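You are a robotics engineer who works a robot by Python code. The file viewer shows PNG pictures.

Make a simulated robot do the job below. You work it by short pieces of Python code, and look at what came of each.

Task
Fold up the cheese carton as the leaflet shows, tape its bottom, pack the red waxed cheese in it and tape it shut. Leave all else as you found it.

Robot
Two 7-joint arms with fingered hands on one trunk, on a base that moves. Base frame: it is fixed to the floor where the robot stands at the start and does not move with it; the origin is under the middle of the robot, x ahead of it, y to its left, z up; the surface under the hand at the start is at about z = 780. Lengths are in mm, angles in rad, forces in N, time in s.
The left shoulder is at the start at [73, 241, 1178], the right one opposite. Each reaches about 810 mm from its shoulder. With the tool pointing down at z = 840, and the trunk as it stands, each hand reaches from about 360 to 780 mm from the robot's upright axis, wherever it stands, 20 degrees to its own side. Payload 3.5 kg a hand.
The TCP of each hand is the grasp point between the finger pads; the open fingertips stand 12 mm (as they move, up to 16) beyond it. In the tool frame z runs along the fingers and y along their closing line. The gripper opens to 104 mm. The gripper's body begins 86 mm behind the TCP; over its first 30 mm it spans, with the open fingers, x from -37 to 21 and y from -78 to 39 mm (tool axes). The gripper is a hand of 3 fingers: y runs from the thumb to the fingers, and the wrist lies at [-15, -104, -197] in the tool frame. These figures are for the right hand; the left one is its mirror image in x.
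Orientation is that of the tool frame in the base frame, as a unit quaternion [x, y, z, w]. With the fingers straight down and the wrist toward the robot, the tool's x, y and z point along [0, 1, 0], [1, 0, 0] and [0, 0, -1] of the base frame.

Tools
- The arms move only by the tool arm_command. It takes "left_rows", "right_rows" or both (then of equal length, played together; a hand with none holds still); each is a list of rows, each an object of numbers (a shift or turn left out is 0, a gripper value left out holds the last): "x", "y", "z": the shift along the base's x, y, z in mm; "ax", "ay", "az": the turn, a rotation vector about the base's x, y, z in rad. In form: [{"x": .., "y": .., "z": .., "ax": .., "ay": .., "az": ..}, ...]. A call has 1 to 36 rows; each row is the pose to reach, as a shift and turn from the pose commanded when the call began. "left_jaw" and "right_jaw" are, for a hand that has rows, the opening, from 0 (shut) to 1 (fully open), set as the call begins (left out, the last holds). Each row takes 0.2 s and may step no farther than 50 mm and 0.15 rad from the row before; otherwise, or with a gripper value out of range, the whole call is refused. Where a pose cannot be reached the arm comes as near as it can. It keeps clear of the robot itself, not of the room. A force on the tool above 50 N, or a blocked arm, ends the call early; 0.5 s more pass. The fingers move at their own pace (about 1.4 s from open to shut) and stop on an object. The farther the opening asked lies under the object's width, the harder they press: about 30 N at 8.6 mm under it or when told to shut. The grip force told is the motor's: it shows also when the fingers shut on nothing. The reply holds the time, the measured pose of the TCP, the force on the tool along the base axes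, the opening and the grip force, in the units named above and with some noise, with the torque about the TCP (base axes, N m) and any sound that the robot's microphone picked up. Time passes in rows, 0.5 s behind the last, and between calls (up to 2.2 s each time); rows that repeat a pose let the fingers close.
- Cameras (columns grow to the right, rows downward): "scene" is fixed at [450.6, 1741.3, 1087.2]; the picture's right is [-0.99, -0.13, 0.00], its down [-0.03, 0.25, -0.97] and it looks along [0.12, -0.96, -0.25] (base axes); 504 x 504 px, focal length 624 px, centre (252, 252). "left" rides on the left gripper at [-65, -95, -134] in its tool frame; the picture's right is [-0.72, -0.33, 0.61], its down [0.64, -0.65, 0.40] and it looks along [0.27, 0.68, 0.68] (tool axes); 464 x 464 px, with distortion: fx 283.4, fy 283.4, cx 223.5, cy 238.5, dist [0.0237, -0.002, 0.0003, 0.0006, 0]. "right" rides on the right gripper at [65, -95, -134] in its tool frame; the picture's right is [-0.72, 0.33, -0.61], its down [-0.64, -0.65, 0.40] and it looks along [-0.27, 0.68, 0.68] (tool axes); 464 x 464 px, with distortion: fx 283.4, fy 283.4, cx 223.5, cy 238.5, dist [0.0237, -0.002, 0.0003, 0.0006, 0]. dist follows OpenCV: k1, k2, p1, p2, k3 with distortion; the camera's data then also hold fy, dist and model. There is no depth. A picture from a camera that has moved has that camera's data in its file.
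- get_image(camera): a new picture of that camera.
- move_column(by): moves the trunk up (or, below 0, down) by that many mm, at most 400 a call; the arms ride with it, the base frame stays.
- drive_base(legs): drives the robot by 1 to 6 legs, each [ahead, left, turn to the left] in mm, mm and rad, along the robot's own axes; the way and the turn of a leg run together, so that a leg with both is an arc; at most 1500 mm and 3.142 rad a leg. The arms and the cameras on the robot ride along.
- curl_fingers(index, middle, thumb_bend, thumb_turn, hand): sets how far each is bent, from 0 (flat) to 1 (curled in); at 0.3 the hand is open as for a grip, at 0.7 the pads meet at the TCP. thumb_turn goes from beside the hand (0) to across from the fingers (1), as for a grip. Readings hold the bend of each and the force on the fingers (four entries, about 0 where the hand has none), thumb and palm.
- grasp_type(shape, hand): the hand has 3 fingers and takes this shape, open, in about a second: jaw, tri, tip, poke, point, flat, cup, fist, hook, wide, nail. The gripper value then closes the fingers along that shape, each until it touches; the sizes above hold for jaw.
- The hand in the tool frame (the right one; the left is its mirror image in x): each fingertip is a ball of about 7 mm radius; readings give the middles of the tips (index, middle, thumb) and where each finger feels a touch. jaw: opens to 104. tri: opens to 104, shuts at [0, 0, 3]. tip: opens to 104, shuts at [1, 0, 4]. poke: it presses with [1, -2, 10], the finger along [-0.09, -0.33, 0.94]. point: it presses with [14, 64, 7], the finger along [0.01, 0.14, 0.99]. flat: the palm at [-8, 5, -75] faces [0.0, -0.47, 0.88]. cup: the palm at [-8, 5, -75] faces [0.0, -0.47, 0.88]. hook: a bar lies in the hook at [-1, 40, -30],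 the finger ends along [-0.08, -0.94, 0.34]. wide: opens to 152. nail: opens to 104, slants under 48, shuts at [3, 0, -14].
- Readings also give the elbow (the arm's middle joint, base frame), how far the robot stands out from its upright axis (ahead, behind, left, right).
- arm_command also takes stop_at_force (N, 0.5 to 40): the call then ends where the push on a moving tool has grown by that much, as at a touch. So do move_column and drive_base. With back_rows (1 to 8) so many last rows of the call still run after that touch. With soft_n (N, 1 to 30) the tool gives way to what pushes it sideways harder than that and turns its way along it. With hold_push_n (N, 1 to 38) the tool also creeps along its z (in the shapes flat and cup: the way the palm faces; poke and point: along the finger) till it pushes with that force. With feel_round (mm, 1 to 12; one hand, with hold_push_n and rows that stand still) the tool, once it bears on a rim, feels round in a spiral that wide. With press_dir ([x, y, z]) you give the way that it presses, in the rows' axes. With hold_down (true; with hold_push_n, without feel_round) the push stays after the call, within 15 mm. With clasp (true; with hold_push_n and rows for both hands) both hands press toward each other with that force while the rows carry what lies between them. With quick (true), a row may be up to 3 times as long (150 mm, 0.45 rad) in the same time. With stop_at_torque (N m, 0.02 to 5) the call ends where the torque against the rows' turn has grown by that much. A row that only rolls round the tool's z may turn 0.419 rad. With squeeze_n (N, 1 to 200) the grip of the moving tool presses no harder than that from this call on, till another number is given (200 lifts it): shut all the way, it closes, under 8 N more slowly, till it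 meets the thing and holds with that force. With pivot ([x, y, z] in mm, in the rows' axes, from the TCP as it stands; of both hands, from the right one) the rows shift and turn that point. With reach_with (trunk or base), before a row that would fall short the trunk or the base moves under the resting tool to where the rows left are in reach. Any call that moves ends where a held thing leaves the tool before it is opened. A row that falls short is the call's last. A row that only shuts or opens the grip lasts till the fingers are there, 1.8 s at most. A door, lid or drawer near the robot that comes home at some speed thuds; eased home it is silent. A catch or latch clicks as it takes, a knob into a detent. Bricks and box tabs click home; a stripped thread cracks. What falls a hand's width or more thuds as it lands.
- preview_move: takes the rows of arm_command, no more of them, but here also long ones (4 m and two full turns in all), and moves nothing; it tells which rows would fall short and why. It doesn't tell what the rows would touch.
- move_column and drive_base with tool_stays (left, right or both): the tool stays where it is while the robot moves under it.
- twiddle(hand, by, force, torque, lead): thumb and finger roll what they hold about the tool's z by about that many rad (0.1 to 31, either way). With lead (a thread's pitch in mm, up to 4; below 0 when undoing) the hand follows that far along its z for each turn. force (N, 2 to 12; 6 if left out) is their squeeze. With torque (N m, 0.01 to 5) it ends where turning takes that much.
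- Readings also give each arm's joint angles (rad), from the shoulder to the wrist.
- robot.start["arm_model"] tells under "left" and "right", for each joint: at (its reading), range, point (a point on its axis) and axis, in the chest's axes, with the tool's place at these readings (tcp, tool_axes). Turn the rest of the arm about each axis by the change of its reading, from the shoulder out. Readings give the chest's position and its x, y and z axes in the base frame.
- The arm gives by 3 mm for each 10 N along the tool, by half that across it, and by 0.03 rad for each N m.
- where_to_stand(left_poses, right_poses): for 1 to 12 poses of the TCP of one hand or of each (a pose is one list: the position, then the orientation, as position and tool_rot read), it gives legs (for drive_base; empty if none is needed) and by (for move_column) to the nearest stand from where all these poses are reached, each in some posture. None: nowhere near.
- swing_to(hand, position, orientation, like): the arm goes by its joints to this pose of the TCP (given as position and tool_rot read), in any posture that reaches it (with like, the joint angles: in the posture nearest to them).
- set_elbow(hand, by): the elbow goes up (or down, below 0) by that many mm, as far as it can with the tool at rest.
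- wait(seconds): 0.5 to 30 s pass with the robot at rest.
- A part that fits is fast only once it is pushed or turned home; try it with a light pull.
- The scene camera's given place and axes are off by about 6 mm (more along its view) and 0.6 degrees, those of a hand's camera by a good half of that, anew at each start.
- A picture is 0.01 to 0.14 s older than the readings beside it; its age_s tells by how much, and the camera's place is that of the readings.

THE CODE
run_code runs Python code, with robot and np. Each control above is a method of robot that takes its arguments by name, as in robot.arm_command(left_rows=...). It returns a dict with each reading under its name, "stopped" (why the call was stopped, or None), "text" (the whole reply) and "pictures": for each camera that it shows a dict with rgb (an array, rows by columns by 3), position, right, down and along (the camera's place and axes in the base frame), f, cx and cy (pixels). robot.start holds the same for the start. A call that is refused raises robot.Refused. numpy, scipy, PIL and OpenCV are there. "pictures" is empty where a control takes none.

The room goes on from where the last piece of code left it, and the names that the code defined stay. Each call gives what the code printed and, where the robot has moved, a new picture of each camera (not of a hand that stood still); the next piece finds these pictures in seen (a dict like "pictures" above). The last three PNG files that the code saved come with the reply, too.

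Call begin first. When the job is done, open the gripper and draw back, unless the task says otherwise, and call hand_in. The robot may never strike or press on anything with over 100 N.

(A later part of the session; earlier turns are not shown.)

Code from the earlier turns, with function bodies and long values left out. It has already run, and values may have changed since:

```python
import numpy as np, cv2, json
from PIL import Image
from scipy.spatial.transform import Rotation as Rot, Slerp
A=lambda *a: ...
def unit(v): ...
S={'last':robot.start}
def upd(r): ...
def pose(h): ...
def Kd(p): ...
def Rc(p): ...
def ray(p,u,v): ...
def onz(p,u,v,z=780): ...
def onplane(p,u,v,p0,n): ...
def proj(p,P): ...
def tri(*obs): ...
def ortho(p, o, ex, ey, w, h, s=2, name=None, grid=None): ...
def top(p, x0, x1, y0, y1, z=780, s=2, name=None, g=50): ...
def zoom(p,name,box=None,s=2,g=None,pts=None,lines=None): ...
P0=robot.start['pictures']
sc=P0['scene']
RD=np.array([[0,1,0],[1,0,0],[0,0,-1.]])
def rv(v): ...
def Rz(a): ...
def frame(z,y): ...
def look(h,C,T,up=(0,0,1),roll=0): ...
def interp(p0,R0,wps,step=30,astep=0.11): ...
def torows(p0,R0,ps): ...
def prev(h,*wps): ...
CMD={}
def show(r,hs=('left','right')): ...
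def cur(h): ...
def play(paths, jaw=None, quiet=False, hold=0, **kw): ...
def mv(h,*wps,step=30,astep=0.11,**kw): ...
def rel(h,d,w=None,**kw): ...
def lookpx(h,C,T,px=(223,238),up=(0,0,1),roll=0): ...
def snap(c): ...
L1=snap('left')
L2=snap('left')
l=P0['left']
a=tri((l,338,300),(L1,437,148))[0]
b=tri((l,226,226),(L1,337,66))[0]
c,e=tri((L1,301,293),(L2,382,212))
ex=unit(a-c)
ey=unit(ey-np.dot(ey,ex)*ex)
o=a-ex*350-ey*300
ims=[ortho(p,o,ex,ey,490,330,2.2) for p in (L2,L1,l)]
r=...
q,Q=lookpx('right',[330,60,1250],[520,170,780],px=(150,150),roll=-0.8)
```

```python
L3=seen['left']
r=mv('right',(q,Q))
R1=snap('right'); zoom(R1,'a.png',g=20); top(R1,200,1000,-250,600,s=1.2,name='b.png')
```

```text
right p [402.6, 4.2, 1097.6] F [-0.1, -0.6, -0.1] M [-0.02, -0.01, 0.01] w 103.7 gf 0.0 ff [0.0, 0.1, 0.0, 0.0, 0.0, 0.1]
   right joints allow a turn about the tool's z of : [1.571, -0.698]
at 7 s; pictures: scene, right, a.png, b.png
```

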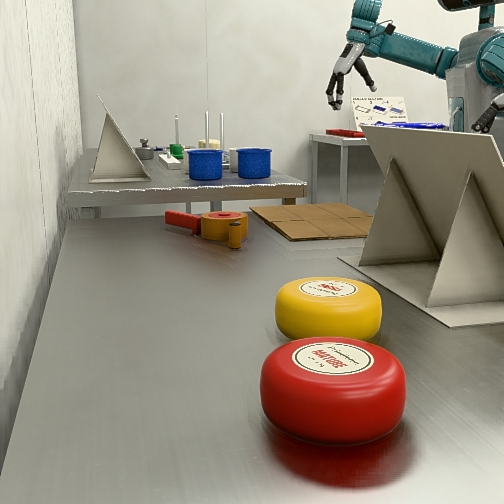

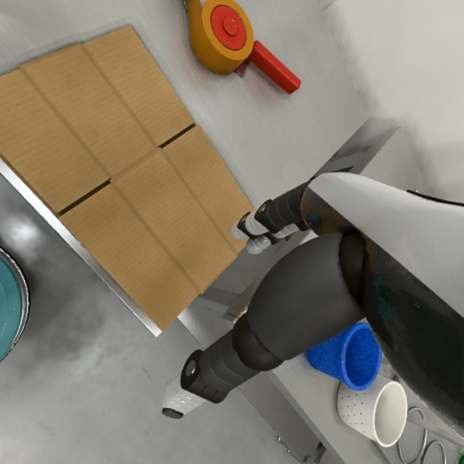

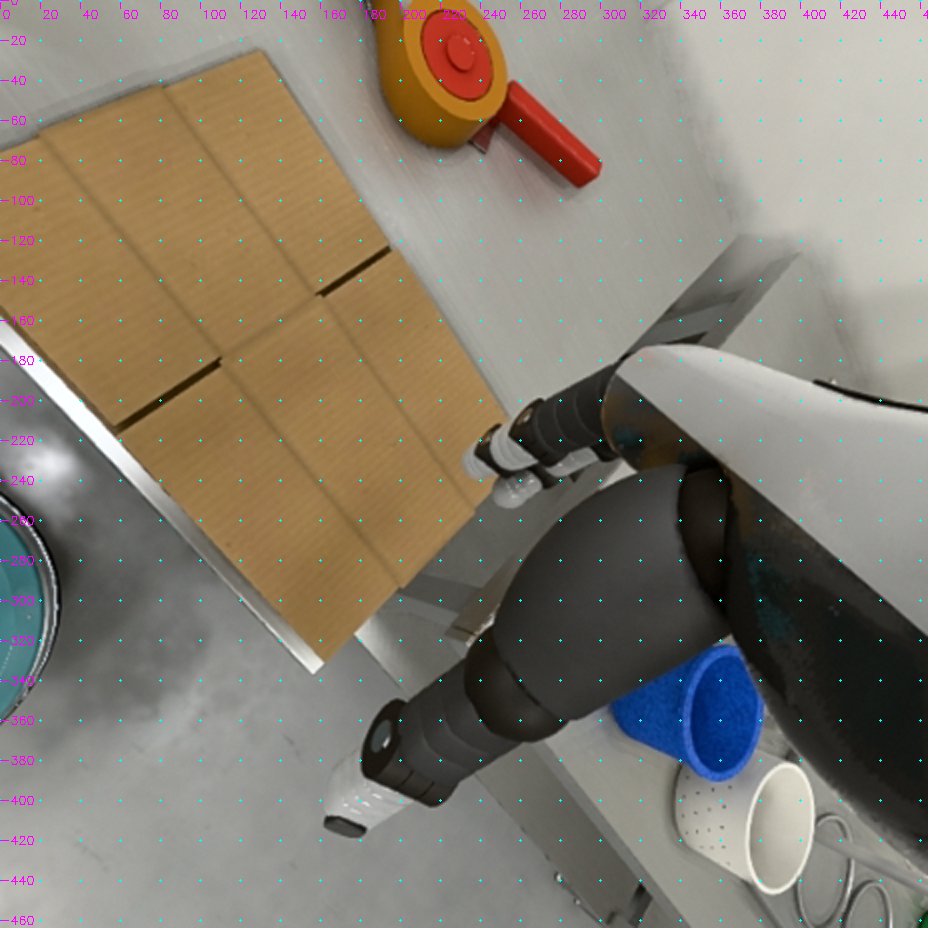

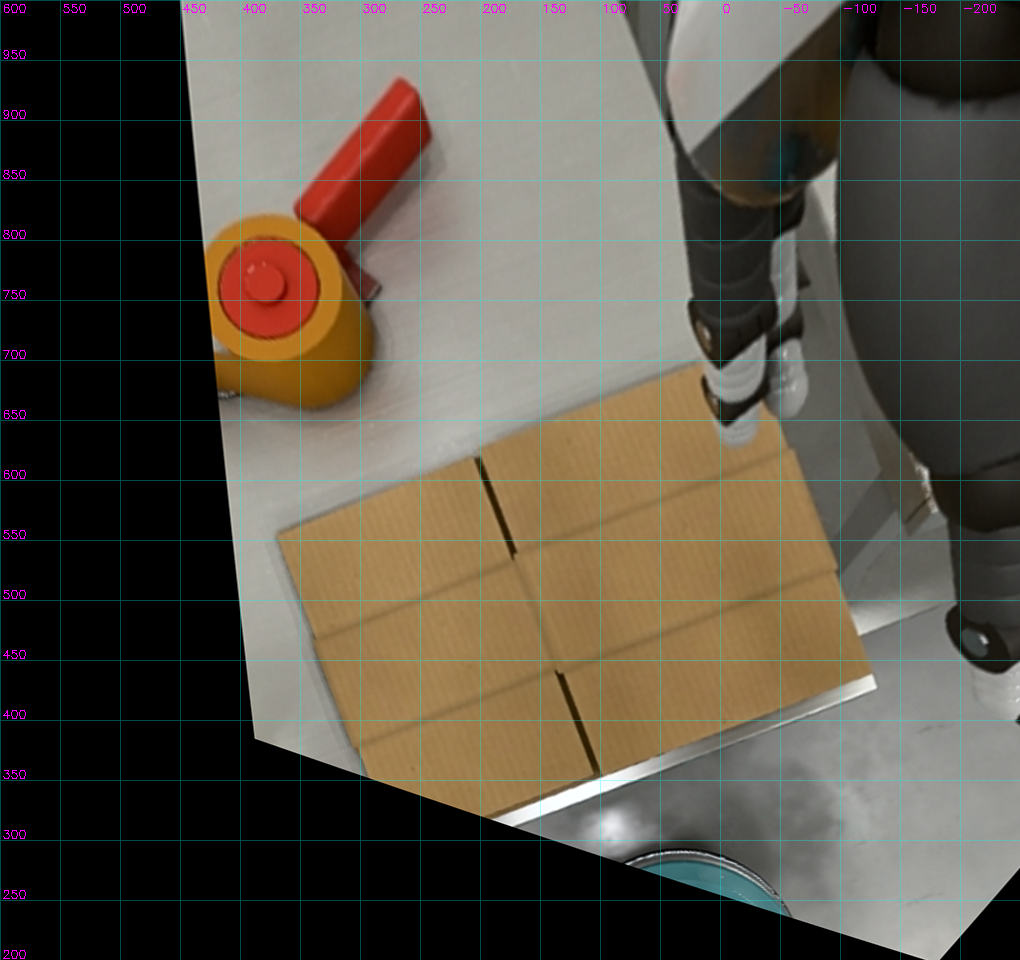

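```python
TH=0.372; RW=Rz(TH)   # base = RW @ world
def cvp(p):
    if p.get('W'): return p
    q=dict(p); q['W']=True
    for k in('position','right','down','along'): q[k]=RW.T@A(p[k])
    return q
def pose(h):
    r=S['last']; return RW.T@A(r[h+'_position']), RW.T@Rot.from_quat(r[h+'_tool_rot']).as_matrix()
def force(h): return RW.T@A(S['last'][h+'_force'])
def moment(h): return RW.T@A(S['last'][h+'_moment'])
def tips(h):
    p,R=pose(h); return p+A(S['last'][h+'_fingertips'])@R.T
def torows(p0,R0,ps):
    rows=[]
    for q,Q in ps:
        d=RW@(q-p0); w=RW@Rot.from_matrix(Q@R0.T).as_rotvec()
        rows.append(dict(x=float(d[0]),y=float(d[1]),z=float(d[2]),ax=float(w[0]),ay=float(w[1]),az=float(w[2])))
    return rows
def snap(c):
    r=robot.get_image(camera=c); upd(r); return cvp(r['pictures'][c])
def show(r,hs=('left','right')):
    if r.get('stopped'): print('STOPPED:',r['stopped'])
    L=S['last']
    for h in hs:
        print(h,'p',pose(h)[0],'F',force(h),'M',moment(h),'w',L[h+'_gripper_width'],'gf',L[h+'_gripper_force'],'ff',L[h+'_finger forces'])
    for k in r:
        if k not in robot.start and k!='pictures' and 'joints allow' not in k: print('  ',k,':',r[k])
def base():
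    x,y,a=S['last']['robot x, y, heading']; p=RW.T@A(x,y,0); return A(p[0],p[1],a-TH)
def drive(legs,**kw):
    r=upd(robot.drive_base(legs=[[float(x) for x in l] for l in legs],**kw)); CMD.clear(); show(r); print('base',base()); return r
def column(by,**kw):
    r=upd(robot.move_column(by=float(by),**kw)); CMD.clear(); show(r); print('chest',S['last']['chest position'],S['last']['trunk travel left (down, up)']); return r
def shape(h,s):
    r=upd(robot.grasp_type(shape=s,hand=h)); show(r,[h]); print(S['last'][h+'_fingertips']); return r
def toB(q,Q): return [float(x) for x in RW@A(q)],[float(x) for x in Rot.from_matrix(RW@Q).as_quat()]
def swing(h,q,Q,like=None):
    a,b=toB(q,Q); kw={} if like is None else dict(like=[float(x) for x in like])
    r=upd(robot.swing_to(hand=h,position=a,orientation=b,**kw)); CMD.pop(h,None); show(r,[h]); return r
def wait(s=0.5):
    r=upd(robot.wait(seconds=s)); show(r); return r
CMD.clear()
OLD={k:cvp(v) for k,v in dict(l=l,r0=P0['right'],sc=sc,L1=L1,L2=L2,L3=L3,R1=R1).items()}
drive([[0,0,TH]])
print(S['last']['text'])
```

```text
left p [130.34 519.77 999.8 ] F [-0.23 -1.41 -0.6 ] M [ 0.01  0.01 -0.03] w 103.5 gf 0.0 ff [0.0, 0.1, 0.1, 0.1, 0.0, 0.0]
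right p [ 403.69    5.44 1098.8 ] F [0.07 0.72 0.4 ] M [-0.02  0.04 -0.01] w 103.7 gf 0.0 ff [0.1, 0.0, 0.0, 0.0, 0.1, 0.0]
base [-1.63  1.6   0.  ]
clock: 8.7
left_position: [-67.5, 531.6, 999.8]
left_tool_rot: [0.564, 0.826, -0.001, 0.002]
left_force: [0.3, -1.4, -0.6]
left_moment: [0.01, 0.01, -0.03]
left_gripper_width: 103.5
left_gripper_force: 0.0
left_shape: jaw
left_bend: [0.3, 0.3, 0.3, 0.97]
left_finger forces: [0.0, 0.1, 0.1, 0.1, 0.0, 0.0]
left_fingertips: [[-6.0, 58.3, 3.3], [9.9, 58.6, 3.8], [0.5, -59.2, 2.0]]
left_joint angles: [-0.742, 0.433, 1.737, 2.264, 1.667, -1.731, -0.44]
left_elbow: [-267.7, 317.1, 1018.1]
right_position: [374.1, 151.8, 1098.8]
right_tool_rot: [0.328, 0.921, -0.211, -0.006]
right_force: [-0.2, 0.7, 0.4]
right_moment: [-0.03, 0.03, -0.01]
right_gripper_width: 103.7
right_gripper_force: 0.0
right_shape: jaw
right_bend: [0.3, 0.3, 0.3, 0.97]
right_finger forces: [0.1, 0.0, 0.0, 0.0, 0.1, 0.0]
right_fingertips: [[5.9, 58.1, 3.2], [-11.1, 59.7, 3.9], [-0.6, -59.6, 1.3]]
right_joint angles: [2.019, 0.183, -1.426, 1.733, -1.517, 1.698, -2.14]
right_elbow: [434.8, -119.8, 1271.6]
trunk travel left (down, up): [-276.0, 478.0]
robot x, y, heading: [-2.1, 0.9, 0.372]
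stands out: [486.0, 240.0, 583.0, 322.0]
chest position: [49.8, 19.9, 1181.2]
chest axes: [[0.9207, 0.3613, -0.1475], [-0.3653, 0.9309, 0.0002], [0.1373, 0.0537, 0.9891]]
at 9 s; pictures: scene, right, left
```

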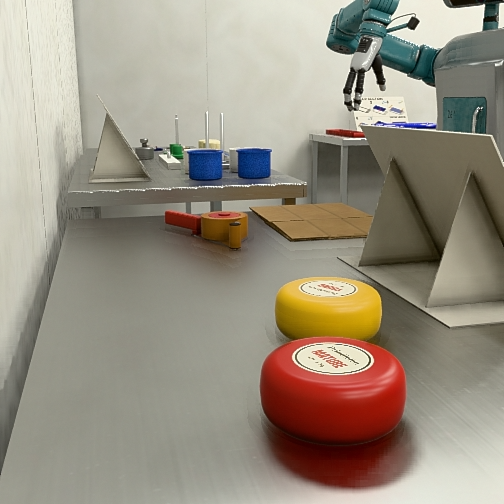

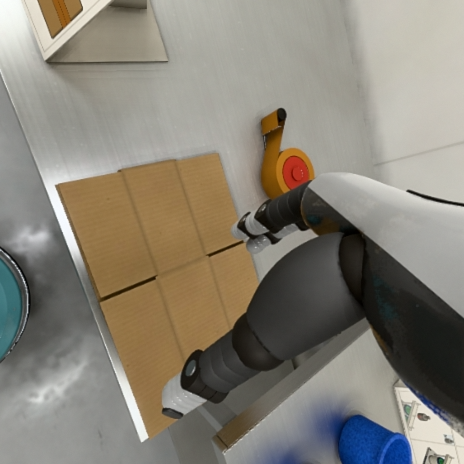

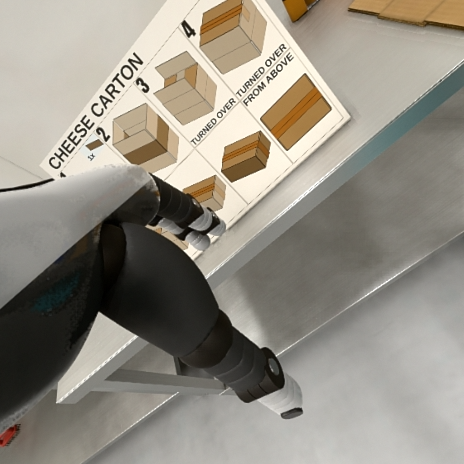

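```python
R2=cvp(seen['right'])
AM=robot.start['arm_model']
def chest():
    return RW.T@A(S['last']['chest position']), RW.T@A(S['last']['chest axes']).T
def rod(a,t):
    K=np.array([[0,-a[2],a[1]],[a[2],0,-a[0]],[-a[1],a[0],0]]); return np.eye(3)+np.sin(t)*K+(1-np.cos(t))*K@K
_AM={h:dict(at=A(m['at']),rg=A(m['range']),pt=A(m['point']),ax=np.array([unit(a) for a in m['axis']]),tcp=A(m['tcp']),R=Rot.from_matrix(A(m['tool_axes']).T).as_matrix()) for h,m in AM.items()}
def fk(h,q,ch=None):
    m=_AM[h]; t,R=ch if ch is not None else chest(); pts=[];axs=[]
    for i in range(7):
        pts.append(R@m['pt'][i]+t); axs.append(R@m['ax'][i])
        Ri=rod(m['ax'][i],q[i]-m['at'][i]); t=t+R@(m['pt'][i]-Ri@m['pt'][i]); R=R@Ri
    return R@m['tcp']+t, R@m['R'], np.array(pts), np.array(axs)
def joints(h): return A(S['last'][h+'_joint angles'])
def ik(h,p,R,q0,ch=None,it=60,marg=0.03,center=0.0):
    m=_AM[h]; q=A(q0).copy(); lo=m['rg'][:,0]+marg; hi=m['rg'][:,1]-marg; ch=ch if ch is not None else chest()
    for k in range(it):
        t,Q,pts,axs=fk(h,q,ch); e=np.r_[(p-t)/300,Rot.from_matrix(R@Q.T).as_rotvec()]
        if np.linalg.norm(e)<1e-3 and (center==0 or k>25): break
        J=np.vstack([np.cross(axs,t-pts).T/300,axs.T]); free=np.ones(7)
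        for _ in range(2):
            Jf=J*free; Ji=Jf.T@np.linalg.inv(Jf@Jf.T+0.002*np.eye(6)); dq=Ji@e
            if center and k<25:
                x=(q-(lo+hi)/2)/((hi-lo)/2); dq+=free*((np.eye(7)-Ji@Jf)@(-center*x**5*free))
            bad=((q<=lo+1e-9)&(dq<0))|((q>=hi-1e-9)&(dq>0))
            if not bad.any(): break
            free[bad]=0
        dq*=min(1,0.5/max(np.abs(dq).max(),1e-9)); q=np.clip(q+dq,lo,hi)
    t,Q,pts,axs=fk(h,q,ch)
    return q,np.linalg.norm(p-t),np.linalg.norm(Rot.from_matrix(R@Q.T).as_rotvec()),pts
def margin(h,q): m=_AM[h]; return float(np.minimum(q-m['rg'][:,0],m['rg'][:,1]-q).min())
def iks(h,p,R,n=20,ch=None,seed=0):
    m=_AM[h]; rs=np.random.RandomState(seed); out=[]
    for i in range(n):
        q0=joints(h) if i==0 else m['rg'][:,0]+rs.rand(7)*(m['rg'][:,1]-m['rg'][:,0])
        q,e,ea,pts=ik(h,A(p),R,q0,ch,center=0.5)
        if e<2 and ea<0.01 and not any(np.abs(q-o[0]).max()<0.5 for o in out): out.append((q,margin(h,q),pts[3]))
    return sorted(out,key=lambda o:-o[1])
for h in('left','right'):
    t,Q,pts,_=fk(h,joints(h)); print(t-pose(h)[0],Rot.from_matrix(Q@pose(h)[1].T).as_rotvec()); print((pts-t)@Q)
top(R2,300,1100,-400,450,s=1.2,name='a.png')
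for C,roll in (([620,-20,1050],-0.8),([640,-120,1000],-0.8),([650,60,1080],-0.8)):
    q,Q=lookpx('right',C,[810,60,800],px=(170,130),roll=roll); print(q,Q[:,2],prev('right',(q,Q))['text'])
```

```text
[ 0.6   0.35 -0.29] [ 0. -0. -0.]
[[-346.71  -57.21 -177.9 ]
 [-279.71  -57.44 -178.09]
 [-241.75 -121.38 -126.6 ]
 [-127.6  -264.59  -17.55]
 [ -64.5  -221.28  -71.39]
 [  15.09 -104.43 -197.28]
 [  15.09  -71.37 -153.39]]
[-0.39  0.91 -1.42] [ 0. -0.  0.]
[[   6.32 -376.86   72.42]
 [ -50.64 -405.68   92.77]
 [-111.45 -353.97   50.21]
 [-232.11 -220.36  -63.81]
 [-173.25 -170.89 -117.23]
 [ -15.   -104.53 -197.28]
 [ -15.02  -71.37 -153.38]]
[706.13 -74.47 905.71] [-0.18 -0.19 -0.96] right hand would fall short: row 1 (row 1: joint 7 at its end (1 is at the shoulder); short by 30.0 mm and 0.017 rad; the last pose is in reach with the trunk moved by -50.0 mm; with reach_with the robot looks for a place from which the rows are in reach)
right fingertips at the last pose, as now bent (base frame): [[722.0, 228.0, 888.0], [734.0, 216.0, 889.0], [641.0, 149.0, 918.0]]
[ 759.83 -114.92  870.31] [ 0.05 -0.11 -0.99] right hand would fall short: row 1 (row 1: joint 7 at its end (1 is at the shoulder); short by 139.0 mm and 0.14 rad; the last pose is in reach with the trunk moved by -100.0 mm; with reach_with the robot looks for a place from which the rows are in reach)
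right fingertips at the last pose, as now bent (base frame): [[768.0, 224.0, 864.0], [784.0, 218.0, 865.0], [724.0, 116.0, 870.0]]
[682.93 -23.63 927.92] [-0.4  -0.11 -0.91] right hand would fall short: row 1 (row 1: the arm is stretched; short by 66.0 mm and 0.105 rad; no clear posture reaches the last pose from here; it does with the base 100.0 mm ahead and 0.0 to the left and the trunk moved by -150.0; it does with the tool turned by [0.454, -0.227, -0.105] rad about the base axes; with reach_with the robot looks for a place from which the rows are in reach)
right fingertips at the last pose, as now bent (base frame): [[691.0, 248.0, 901.0], [698.0, 232.0, 902.0], [592.0, 209.0, 949.0]]
at 9 s; pictures: scene, a.png
```

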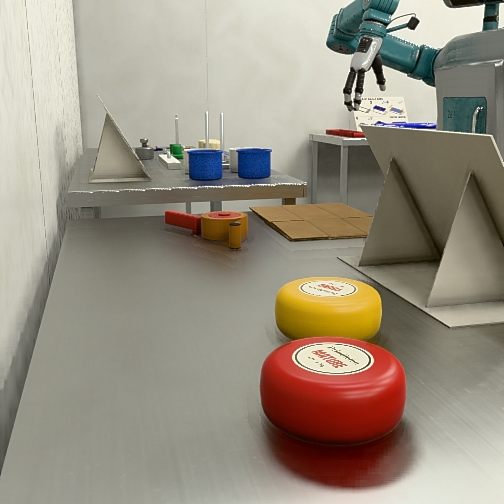

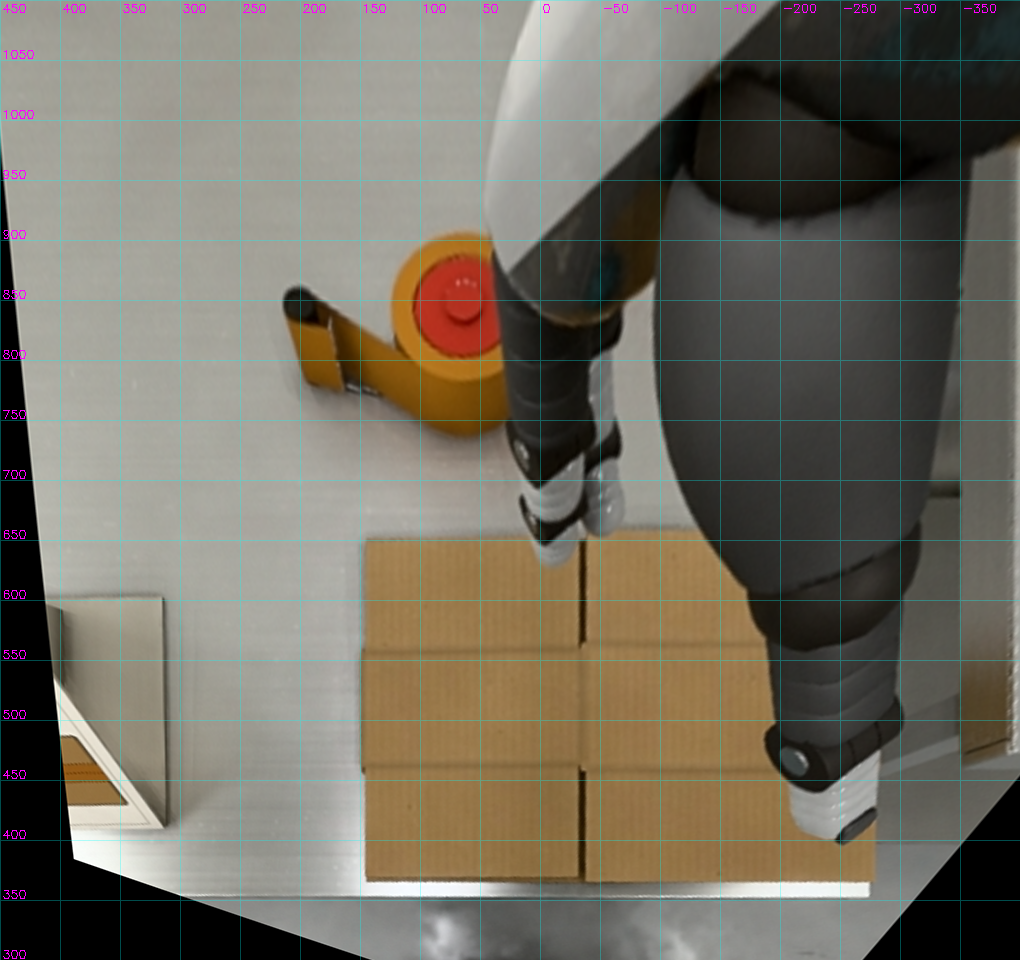

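```python
column(-100); print(chest())
for C,roll in (([620,-20,1050],-0.8),([640,-120,1000],-0.8),([650,60,1080],-0.8),([620,-20,1020],-1.4),([620,-20,1020],-0.3)):
    q,Q=lookpx('right',C,[810,60,800],px=(170,130),roll=roll); print(q,Q[:,2],prev('right',(q,Q))['text'].split('\n')[0])
```

```text
left p [129.82 520.62 899.3 ] F [ 0.74  0.25 -0.5 ] M [ 0.01 -0.   -0.02] w 103.5 gf 0.1 ff [0.0, 0.1, 0.1, 0.1, 0.0, 0.0]
right p [402.36   6.17 999.5 ] F [ 0.33  0.3  -0.5 ] M [ 0.01 -0.01  0.  ] w 103.7 gf 0.1 ff [0.0, 0.0, 0.0, 0.1, 0.0, 0.0]
chest [81.7, 32.8, 1085.3] [-176.0, 578.0]
(array([  88.03,    0.86, 1085.3 ]), array([[ 0.97, -0.  ,  0.24],
       [ 0.  ,  1.  ,  0.  ],
       [-0.24,  0.  ,  0.97]]))
[706.13 -74.47 905.71] [-0.18 -0.19 -0.96] every row is in reach
[ 759.83 -114.92  870.31] [ 0.05 -0.11 -0.99] right hand would fall short: row 1 (row 1: joint 7 at its end (1 is at the shoulder); short by 96.0 mm and 0.105 rad; another posture of the arm reaches the last pose; with reach_with the robot looks for a place from which the rows are in reach)
[682.93 -23.63 927.92] [-0.4  -0.11 -0.91] right hand would fall short: row 1 (row 1: the arm is stretched; short by 30.0 mm and 0.052 rad; no clear posture reaches the last pose from here; it does with the base 100.0 mm ahead and 0.0 to the left; it does with the tool turned by [0.454, -0.227, -0.105] rad about the base axes; with reach_with the robot looks for a place from which the rows are in reach)
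[756.3  -66.21 917.57] [ 0.18 -0.51 -0.84] right hand would fall short: row 1 (row 1: joint 7 at its end (1 is at the shoulder); short by 72.0 mm and 0.105 rad; another posture of the arm reaches the last pose; with reach_with the robot looks for a place from which the rows are in reach)
[678.65 -50.56 856.19] [-0.25  0.21 -0.95] every row is in reach
at 10 s; pictures: scene, right, left
```

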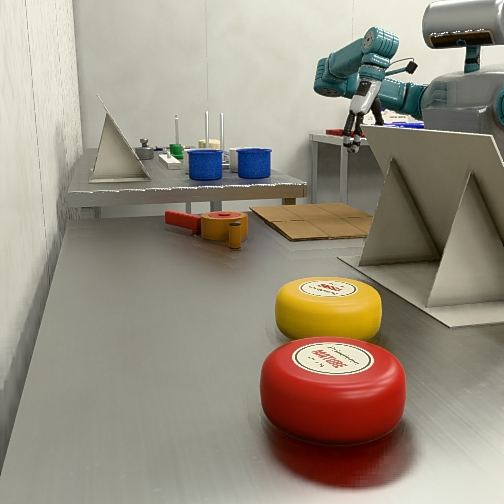

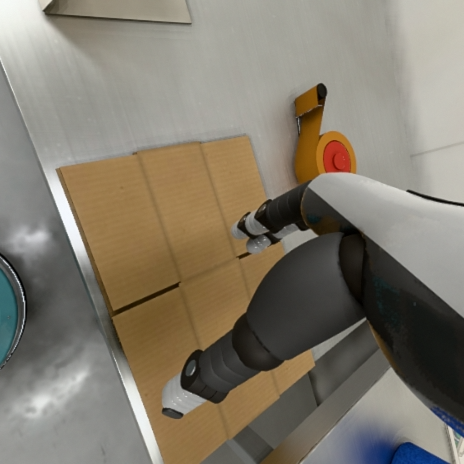

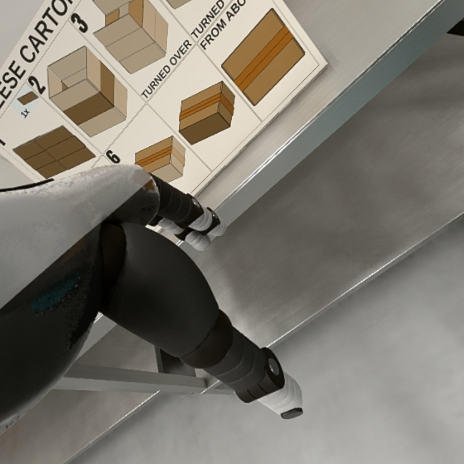

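```python
R3=cvp(seen['right'])
q,Q=lookpx('right',[620,-20,1050],[810,60,800],px=(170,130),roll=-0.8)
mv('right',(q,Q)); G1=snap('right'); zoom(G1,'a.png',(20,0,380,260),3,g=20)
q,Q=lookpx('right',[600,-20,1030],[810,60,800],px=(170,130),roll=-0.3); print(q)
top(G1,680,1000,-150,260,z=780,s=2.5,name='b.png')
```

```text
right p [706.17 -74.36 904.4 ] F [-0.05 -0.41 -0.2 ] M [0.01 0.02 0.  ] w 103.7 gf 0.0 ff [0.0, 0.1, 0.0, 0.1, 0.0, 0.1]
[660.74 -51.35 867.11]
at 13 s; pictures: scene, right, a.png, b.png
```

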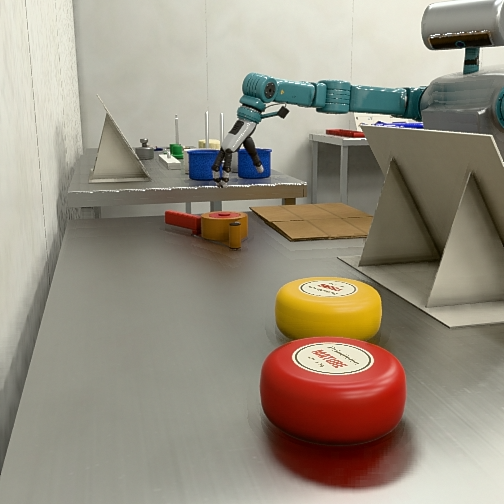

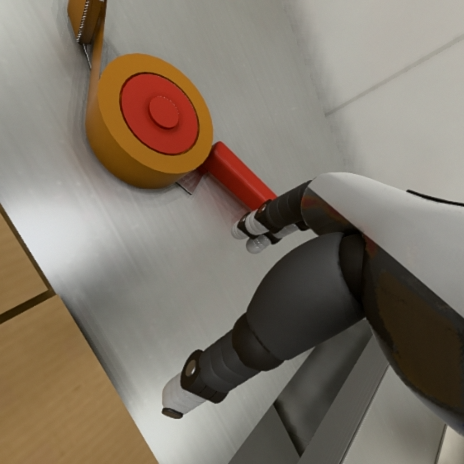

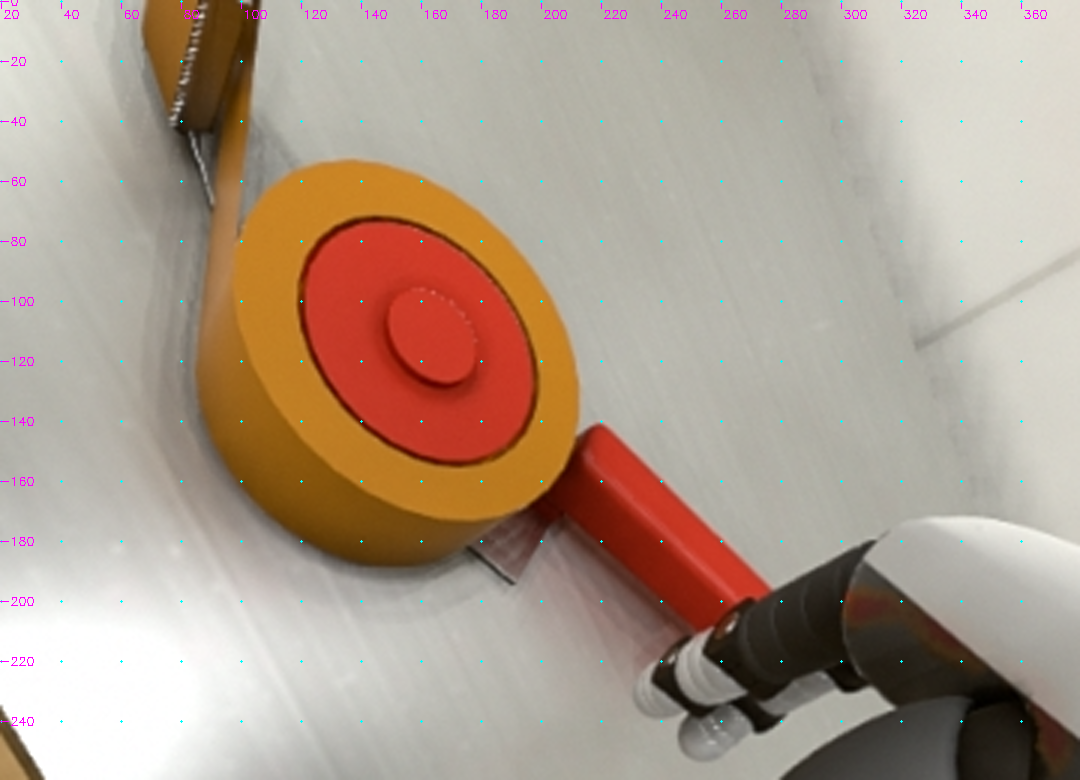

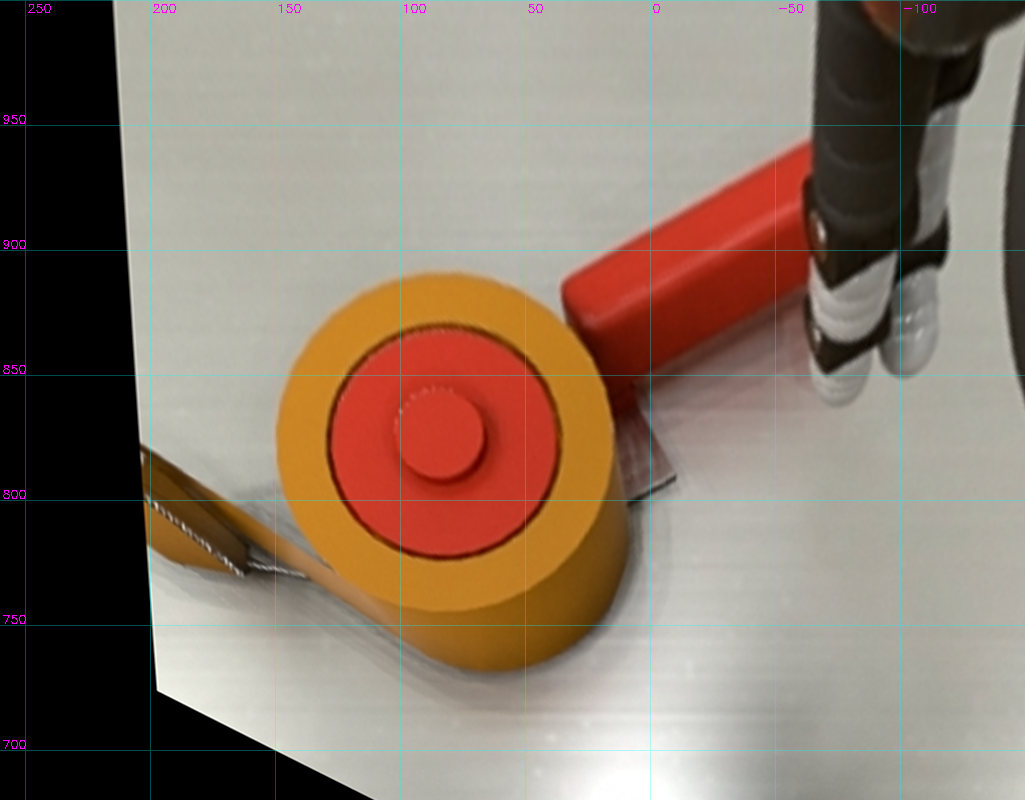

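```python
def findlook(h,C,T,zmin=860,pxs=None,verbose=True,rolls=np.arange(-3.0,3.1,0.3),up=(0,0,1)):
    if pxs is None: pxs=[(150,130),(220,100),(90,230)] if h=='right' else [(300,130),(230,100),(370,230)]
    out=[]; q0=joints(h); R0=pose(h)[1]
    for px in pxs:
        for roll in rolls:
            q,Q=lookpx(h,C,T,px=px,roll=roll,up=up)
            lowest=min((q+Q@A(v))[2] for v in([0,65,12],[0,-65,12]))
            if lowest<zmin: continue
            ang=np.linalg.norm(Rot.from_matrix(Q@R0.T).as_rotvec())
            if ang>1.8: continue
            j,e,ea,pts=ik(h,q,Q,q0,it=40,marg=0.08)
            if e<2 and ea<0.01: out.append((np.linalg.norm(j-q0)+ang,q,Q,px,roll,j))
    out.sort(key=lambda o:o[0])
    if verbose:
        for o in out[:3]: print(round(o[0],2),o[1],o[2][:,2],o[3],round(o[4],2),o[5])
    return (out[0][1],out[0][2]) if out else None
for C in ([680,120,1020],[660,150,1000],[700,100,1050],[640,120,980]):
    print(C); findlook('right',C,[800,170,800])
```

```text
[680, 120, 1020]
[660, 150, 1000]
[700, 100, 1050]
[640, 120, 980]
at 13 s; pictures: none, as the robot has not moved
```

```python
mv('right',(A(520,-200,980),RD),quiet=True)
drive([[50,-70,0]])
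print(joints('right'),joints('left'))
for o in iks('right',[550,-250,950],RD): print('R',o)
for o in iks('left',[550,110,950],RD): print('L',o)
print(prev('left',([250,250,980],RD),([450,120,980],RD))['text'])
```

```text
left p [179.01 450.55 899.5 ] F [-0.04 -0.09 -0.1 ] M [-0.01  0.04  0.03] w 103.5 gf 0.1 ff [0.0, 0.1, 0.0, 0.0, 0.1, 0.0]
right p [ 569.65 -269.38  979.8 ] F [ 0.08  1.04 -0.1 ] M [-0.02 -0.    0.  ] w 103.7 gf 0.1 ff [0.1, 0.0, 0.0, 0.0, 0.1, 0.0]
base [ 51.49 -69.68   0.  ]
[ 2.06  0.94 -1.49  2.16 -1.9   1.5  -1.92] [-0.82  0.33  1.78  2.23  1.78 -1.62 -0.56]
R (array([ 1.95,  0.91, -1.45,  2.26,  1.14, -1.55,  1.34]), 0.2505337084273269, array([ 363.22, -529.6 , 1107.46]))
R (array([ 2.09,  0.92, -1.61,  2.26, -1.96,  1.46, -1.77]), 0.2502680370869319, array([ 357.26, -530.31, 1132.55]))
R (array([-0.55,  2.34,  0.95,  2.26,  1.29, -1.11,  1.5 ]), 0.22519096777926872, array([ 331.89, -508.87, 1224.66]))
R (array([-0.52,  2.35,  0.92,  2.26, -1.85,  1.09, -1.63]), 0.21285756997247107, array([ 330.22, -506.41, 1229.87]))
L (array([ 1.95,  0.89, -1.45,  2.26,  1.14, -1.55,  1.34]), 0.25765706460399773, array([ 364.49,  390.08, 1108.36]))
L (array([ 2.08,  0.9 , -1.6 ,  2.26, -1.97,  1.47, -1.76]), 0.2574827496539944, array([ 359.17,  390.76, 1131.13]))
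L (array([-0.56,  2.35,  0.97,  2.26,  1.29, -1.12,  1.51]), 0.2128694510257576, array([ 333.58,  369.74, 1224.14]))
L (array([-0.54,  2.37,  0.94,  2.26, -1.85,  1.1 , -1.63]), 0.19938610399594614, array([ 331.76,  367.  , 1229.92]))
left hand would fall short: row 1, 2 (row 1: joint 4 at its end (1 is at the shoulder); short by 146.0 mm and 0.0 rad; the last pose is in reach with the trunk moved by -100.0 mm; with reach_with the robot looks for a place from which the rows are in reach)
left fingertips at the last pose, as now bent (base frame): [[432.0, 291.0, 978.0], [426.0, 307.0, 977.0], [320.0, 254.0, 979.0]]
at 17 s; pictures: scene, right, left
```

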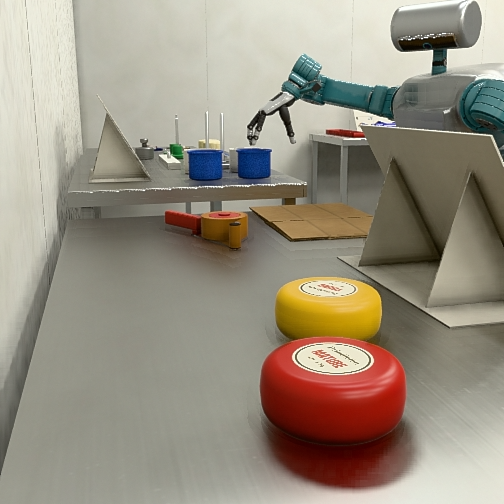

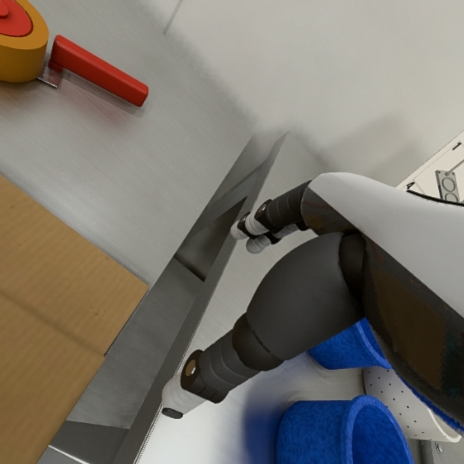

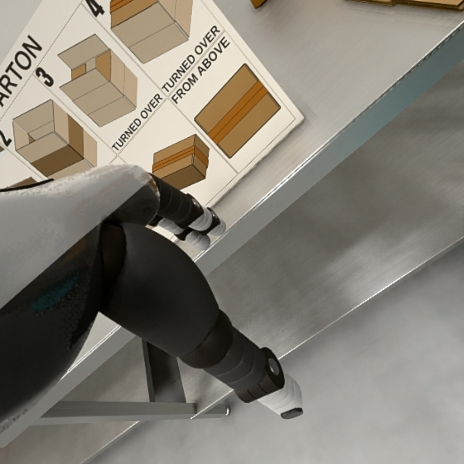

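```python
G2=cvp(seen['right'])
column(200); print(chest())
print(prev('left',([400,430,1120],RD),([520,300,1120],RD),([560,100,1120],RD))['text'])
def simpath(h,ps,q=None,ch=None):
    q=joints(h) if q is None else q; out=[]
    for p,R in ps:
        q,e,ea,pts=ik(h,p,R,q,ch,center=0.05); out.append((q,e,ea,pts))
    return out
ps=interp(*cur('left'),[(A(400,430,1120),RD),(A(520,300,1120),RD),(A(560,100,1120),RD)],60)
for (p,R),o in zip(ps,simpath('left',ps)): print(p,o[0],round(o[1],1),o[3][3])
```

```text
left p [ 180.2   450.84 1100.4 ] F [0.44 0.58 0.7 ] M [ 0.01 -0.    0.  ] w 103.5 gf 0.0 ff [0.1, 0.1, 0.0, 0.0, 0.1, 0.0]
right p [ 569.46 -269.31 1178.5 ] F [-0.03 -0.63  0.3 ] M [-0.02 -0.02 -0.04] w 103.7 gf 0.0 ff [0.0, 0.0, 0.1, 0.0, 0.2, 0.0]
chest [95.8, -36.4, 1281.9] [-377.0, 377.0]
(array([  76.02,  -68.73, 1281.9 ]), array([[ 1.  , -0.  ,  0.07],
       [ 0.  ,  1.  ,  0.  ],
       [-0.07,  0.  ,  1.  ]]))
every row is in reach
left fingertips at the last pose, as now bent (base frame): [[540.0, 312.0, 1117.0], [535.0, 328.0, 1116.0], [429.0, 275.0, 1118.0]]
[ 235.15  445.63 1105.3 ] [-0.77  0.64  1.54  2.29  1.54 -1.63 -0.21] 0.0 [ -72.03  375.34 1130.65]
[ 290.1   440.42 1110.2 ] [-0.68  0.8   1.38  2.26  1.44 -1.6  -0.07] 0.0 [ -31.06  407.42 1137.69]
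[ 345.05  435.21 1115.1 ] [-0.59  0.96  1.21  2.2   1.37 -1.55  0.04] 0.0 [   9.99  434.17 1154.95]
[ 400.  430. 1120.] [-0.49  1.13  1.01  2.09  1.33 -1.45  0.14] 0.0 [  50.59  455.07 1182.36]
[ 440.    386.67 1120.  ] [-0.41  1.29  0.8   2.12  1.29 -1.34  0.35] 0.0 [  83.3   467.61 1215.59]
[ 480.    343.33 1120.  ] [-0.33  1.57  0.54  2.1   1.29 -1.13  0.59] 0.0 [ 122.73  473.6  1283.77]
[ 520.  300. 1120.] [-0.42  1.96  0.41  2.04  1.35 -0.83  0.84] 0.0 [ 176.35  447.09 1377.84]
[ 530.  250. 1120.] [-0.52  2.12  0.49  2.07  1.3  -0.8   1.07] 0.0 [ 211.5   421.49 1406.88]
[ 540.  200. 1120.] [-0.64  2.27  0.61  2.07  1.27 -0.82  1.25] 0.0 [ 246.6   393.45 1421.17]
[ 550.  150. 1120.] [-0.75  2.39  0.75  2.04  1.25 -0.88  1.37] 0.0 [ 280.26  363.86 1424.4 ]
[ 560.  100. 1120.] [-0.86  2.51  0.89  1.98  1.25 -0.96  1.45] 0.0 [ 311.65  332.48 1418.99]
at 20 s; pictures: scene, right, left
```

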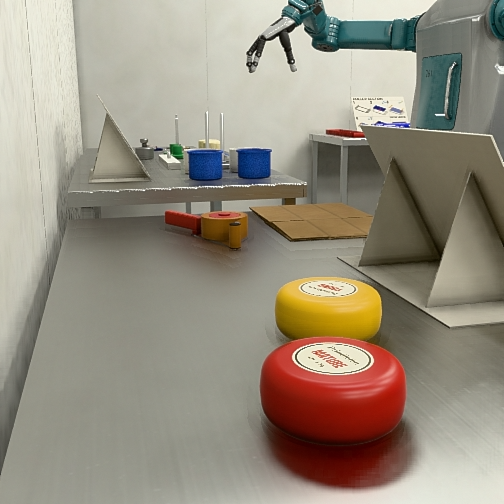

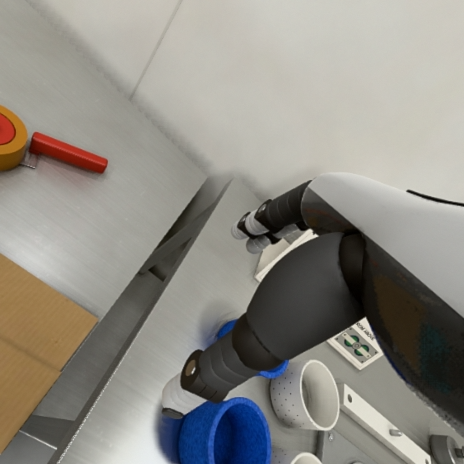

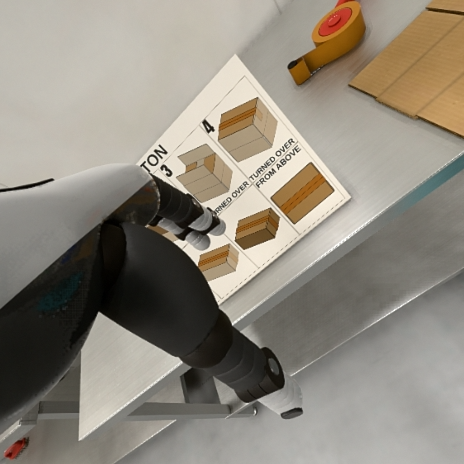

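```python
L4=cvp(seen['left'])
mv('left',(A(300,450,1150),RD),(A(420,430,1160),RD),(A(520,300,1160),RD),quiet=True); print(joints('left'))
for o in iks('left',[580,120,1130],RD): print('L',o)
```

```text
[-0.82  1.81  1.05  2.02  1.36 -1.14  0.73]
L (array([ 1.81,  0.8 , -1.64,  1.89, -2.03,  1.3 , -1.98]), 0.6247848120471755, array([ 320.99,  368.25, 1319.48]))
L (array([ 1.55,  0.78, -1.3 ,  1.89,  1.  , -1.47,  1.07]), 0.5337215542616074, array([ 326.59,  364.5 , 1268.16]))
L (array([-0.87,  2.48,  0.89,  1.89,  1.31, -0.93,  1.32]), 0.08286529419576949, array([ 306.93,  339.66, 1416.87]))
L (array([-0.85,  2.5 ,  0.86,  1.89, -1.83,  0.9 , -1.81]), 0.06854547495168983, array([ 306.  ,  336.48, 1422.17]))
L (array([ 0.87, -0.32,  0.13,  1.89, -0.36, -1.98, -0.24]), 0.030000000000000027, array([ 318.5 ,   81.59, 1101.84]))
L (array([ 0.88, -0.37,  0.18,  1.89,  2.72,  1.96,  2.85]), 0.02999999999999997, array([ 316.64,   68.01, 1106.9 ]))
at 23 s; pictures: scene, left
```

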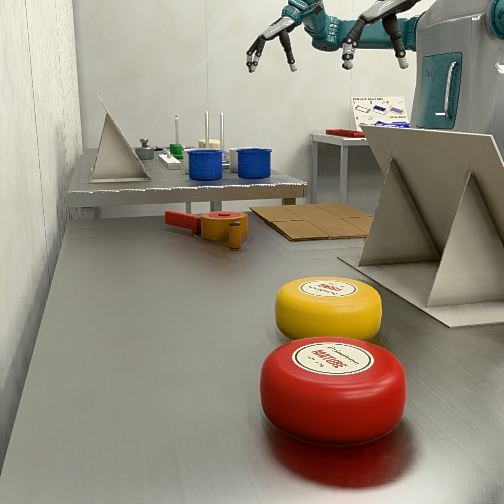

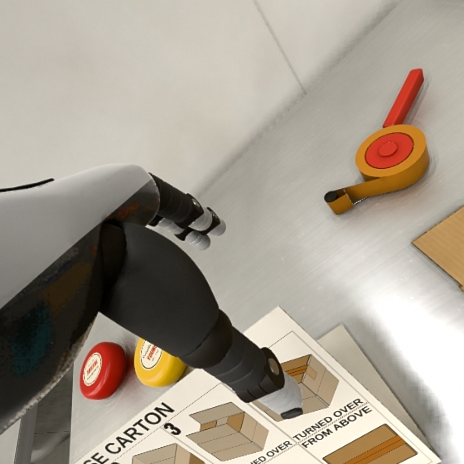

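```python
L5=cvp(seen['left'])
swing('left',[580,120,1150],RD,like=[1.55,0.78,-1.3,1.89,1.0,-1.47,1.07]); print(joints('left'),RW.T@A(S['last']['left_elbow']))
top(L5,600,1100,-200,400,s=1.6,name='a.png')
print('leaflet top corner',tri((L5,277,306),(L4,237,54)))
```

```text
left p [ 581.01  120.13 1149.7 ] F [-0.13 -0.06 -0.7 ] M [-0.02 -0.    0.  ] w 103.5 gf 0.1 ff [0.1, 0.0, 0.1, 0.0, 0.0, 0.0]
[-0.63  2.58  0.71  1.89  1.51 -0.8   1.27] [ 289.4  314.2 1449.9]
leaflet top corner (array([ 554.14,  312.14, 1045.35]), [1.6, 1.6])
at 28 s; pictures: scene, left, a.png
```

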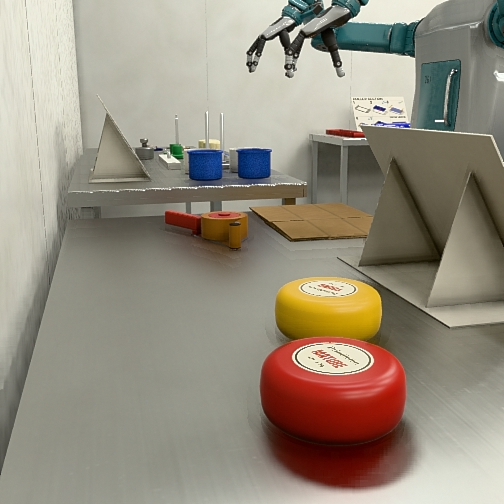

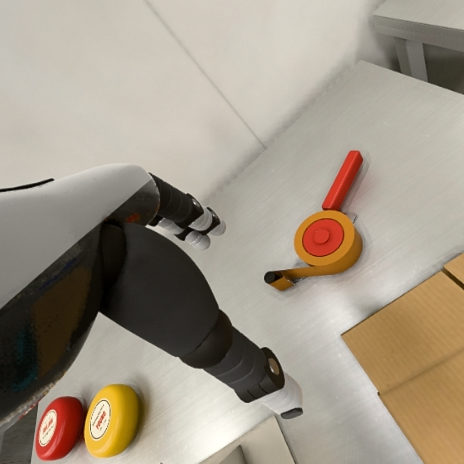

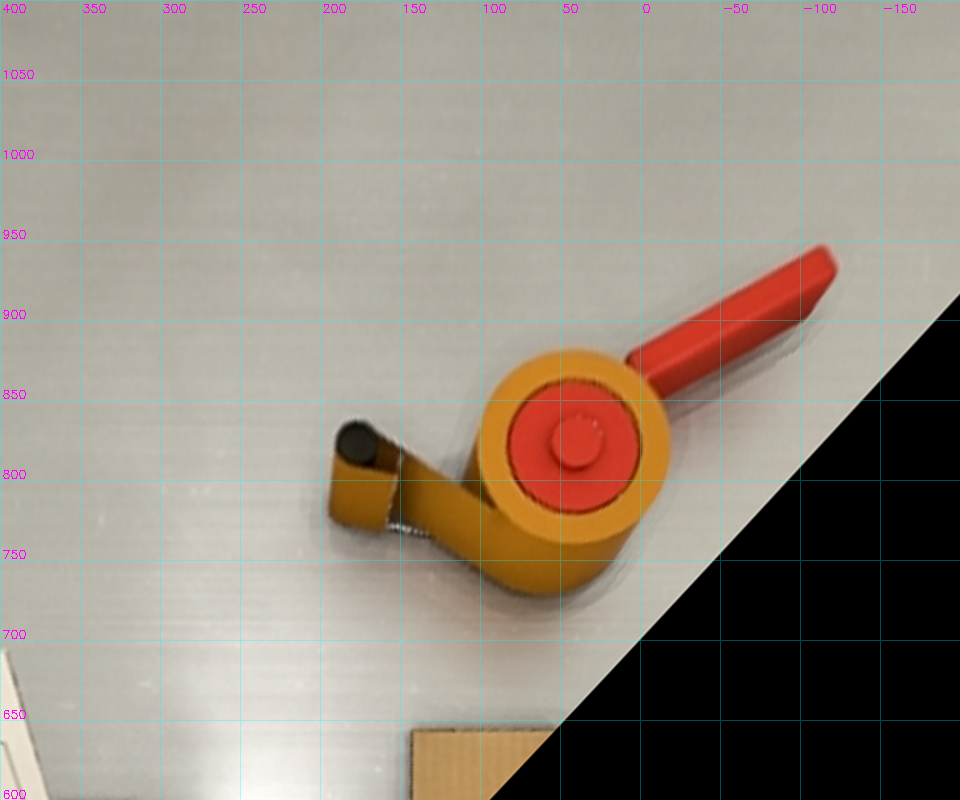

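```python
L6=cvp(seen['left'])
for P in ([500,330,1180],[540,280,1180]):
    for o in iks('left',P,RD): print(P,o)
mv('left',(A(560,200,1180),RD),(A(500,330,1180),RD),quiet=True); print(joints('left'),RW.T@A(S['last']['left_elbow']))
```

```text
[500, 330, 1180] (array([-0.08,  1.85,  0.36,  2.  ,  1.56, -1.07,  0.6 ]), 0.5083624678287921, array([ 140.65,  458.04, 1353.37]))
[500, 330, 1180] (array([ 1.7 ,  1.44, -1.23,  2.  , -1.74,  1.37, -2.58]), 0.4259396579714183, array([ 164.25,  466.96, 1277.49]))
[500, 330, 1180] (array([ 2.43, -0.36,  2.01,  2.  ,  1.63,  1.16,  1.51]), 0.038898896842453845, array([ 317.48,   89.1 , 1459.03]))
[500, 330, 1180] (array([ 1.63, -0.37,  1.15,  2.01, -1.04, -1.93, -1.4 ]), 0.02999999999999997, array([ 390.9 ,   86.94, 1269.4 ]))
[500, 330, 1180] (array([ 1.63, -0.37,  1.15,  2.  ,  2.1 ,  1.93,  1.74]), 0.02999999999999997, array([ 390.9 ,   86.94, 1269.45]))
[540, 280, 1180] (array([ 1.84,  1.25, -1.41,  1.94, -1.8 ,  1.37, -2.44]), 0.5623666020072435, array([ 217.83,  448.89, 1292.12]))
[540, 280, 1180] (array([ 1.55,  1.22, -1.05,  1.94,  1.27, -1.47,  0.67]), 0.5341016380247112, array([ 228.  ,  445.72, 1265.29]))
[540, 280, 1180] (array([-0.38,  2.06,  0.58,  1.94,  1.57, -0.96,  0.75]), 0.5038922207921965, array([ 190.91,  429.97, 1393.4 ]))
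[540, 280, 1180] (array([-0.34,  2.1 ,  0.51,  1.94, -1.54,  0.91, -2.39]), 0.46637025228533213, array([ 189.11,  424.84, 1404.41]))
[540, 280, 1180] (array([ 2.58, -0.37,  2.31,  1.94,  1.53,  0.89,  1.68]), 0.02999999999999997, array([ 288.98,   82.04, 1484.15]))
[-0.32  1.75  0.67  2.01  1.49 -1.18  0.59] [ 145.79  461.15 1324.  ]
at 30 s; pictures: scene, left
```

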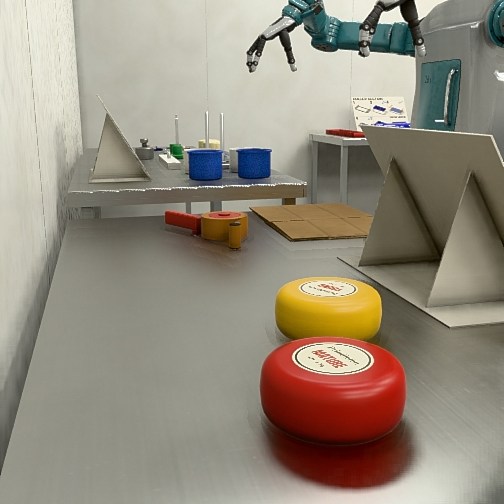

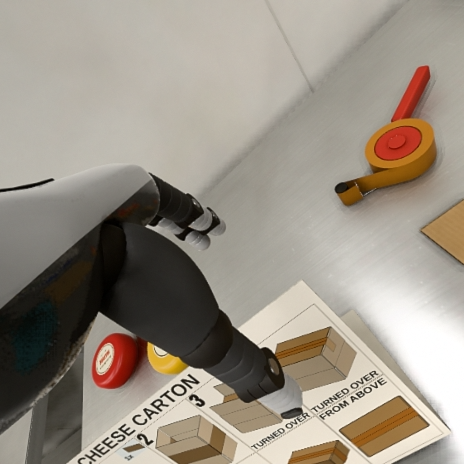

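```python
L7=cvp(seen['left'])
swing('left',[520,310,1180],RD,like=[1.55,1.35,-1.1,1.97,1.35,-1.45,0.6]); print(joints('left'),RW.T@A(S['last']['left_elbow']))
```

```text
left p [ 521.    308.85 1180.4 ] F [ 0.01  0.85 -0.5 ] M [ 0.01 -0.01  0.07] w 103.5 gf 0.1 ff [0.1, 0.0, 0.0, 0.0, 0.0, 0.0]
[-0.31  1.93  0.55  1.97  1.54 -1.03  0.67] [ 163.18  448.78 1368.3 ]
at 33 s; pictures: scene, left
```

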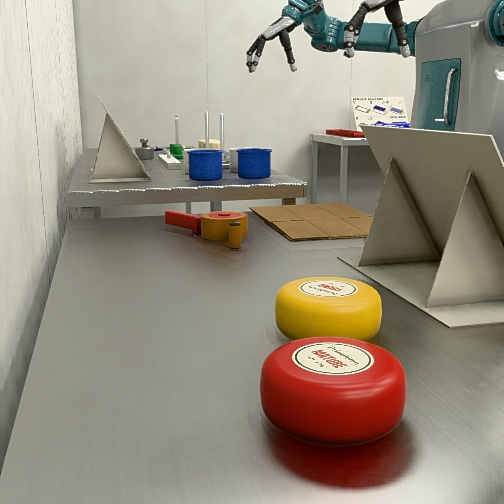

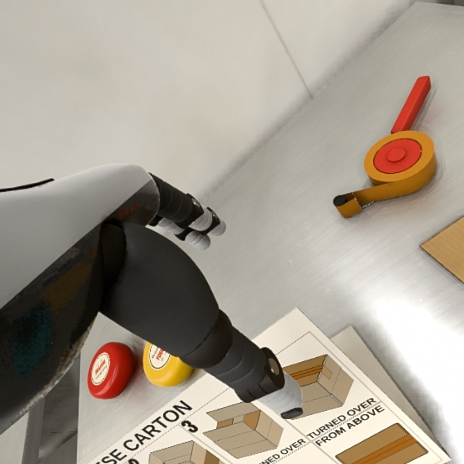

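```python
def elbow(h): return RW.T@A(S['last'][h+'_elbow'])
r=upd(robot.set_elbow(hand='left',by=-180)); show(r,['left']); print(joints('left'),elbow('left'))
```

```text
left p [ 519.61  310.25 1180.  ] F [ 0.25 -1.28 -0.3 ] M [0.02 0.01 0.01] w 103.5 gf 0.0 ff [0.0, 0.1, 0.0, 0.1, 0.0, 0.0]
   left hand out of reach, approached as far as the arm can : row 1
[-1.01  1.78  1.42  1.97  1.41 -1.29  0.64] [ 183.26  461.99 1304.8 ]
at 35 s; pictures: scene
```

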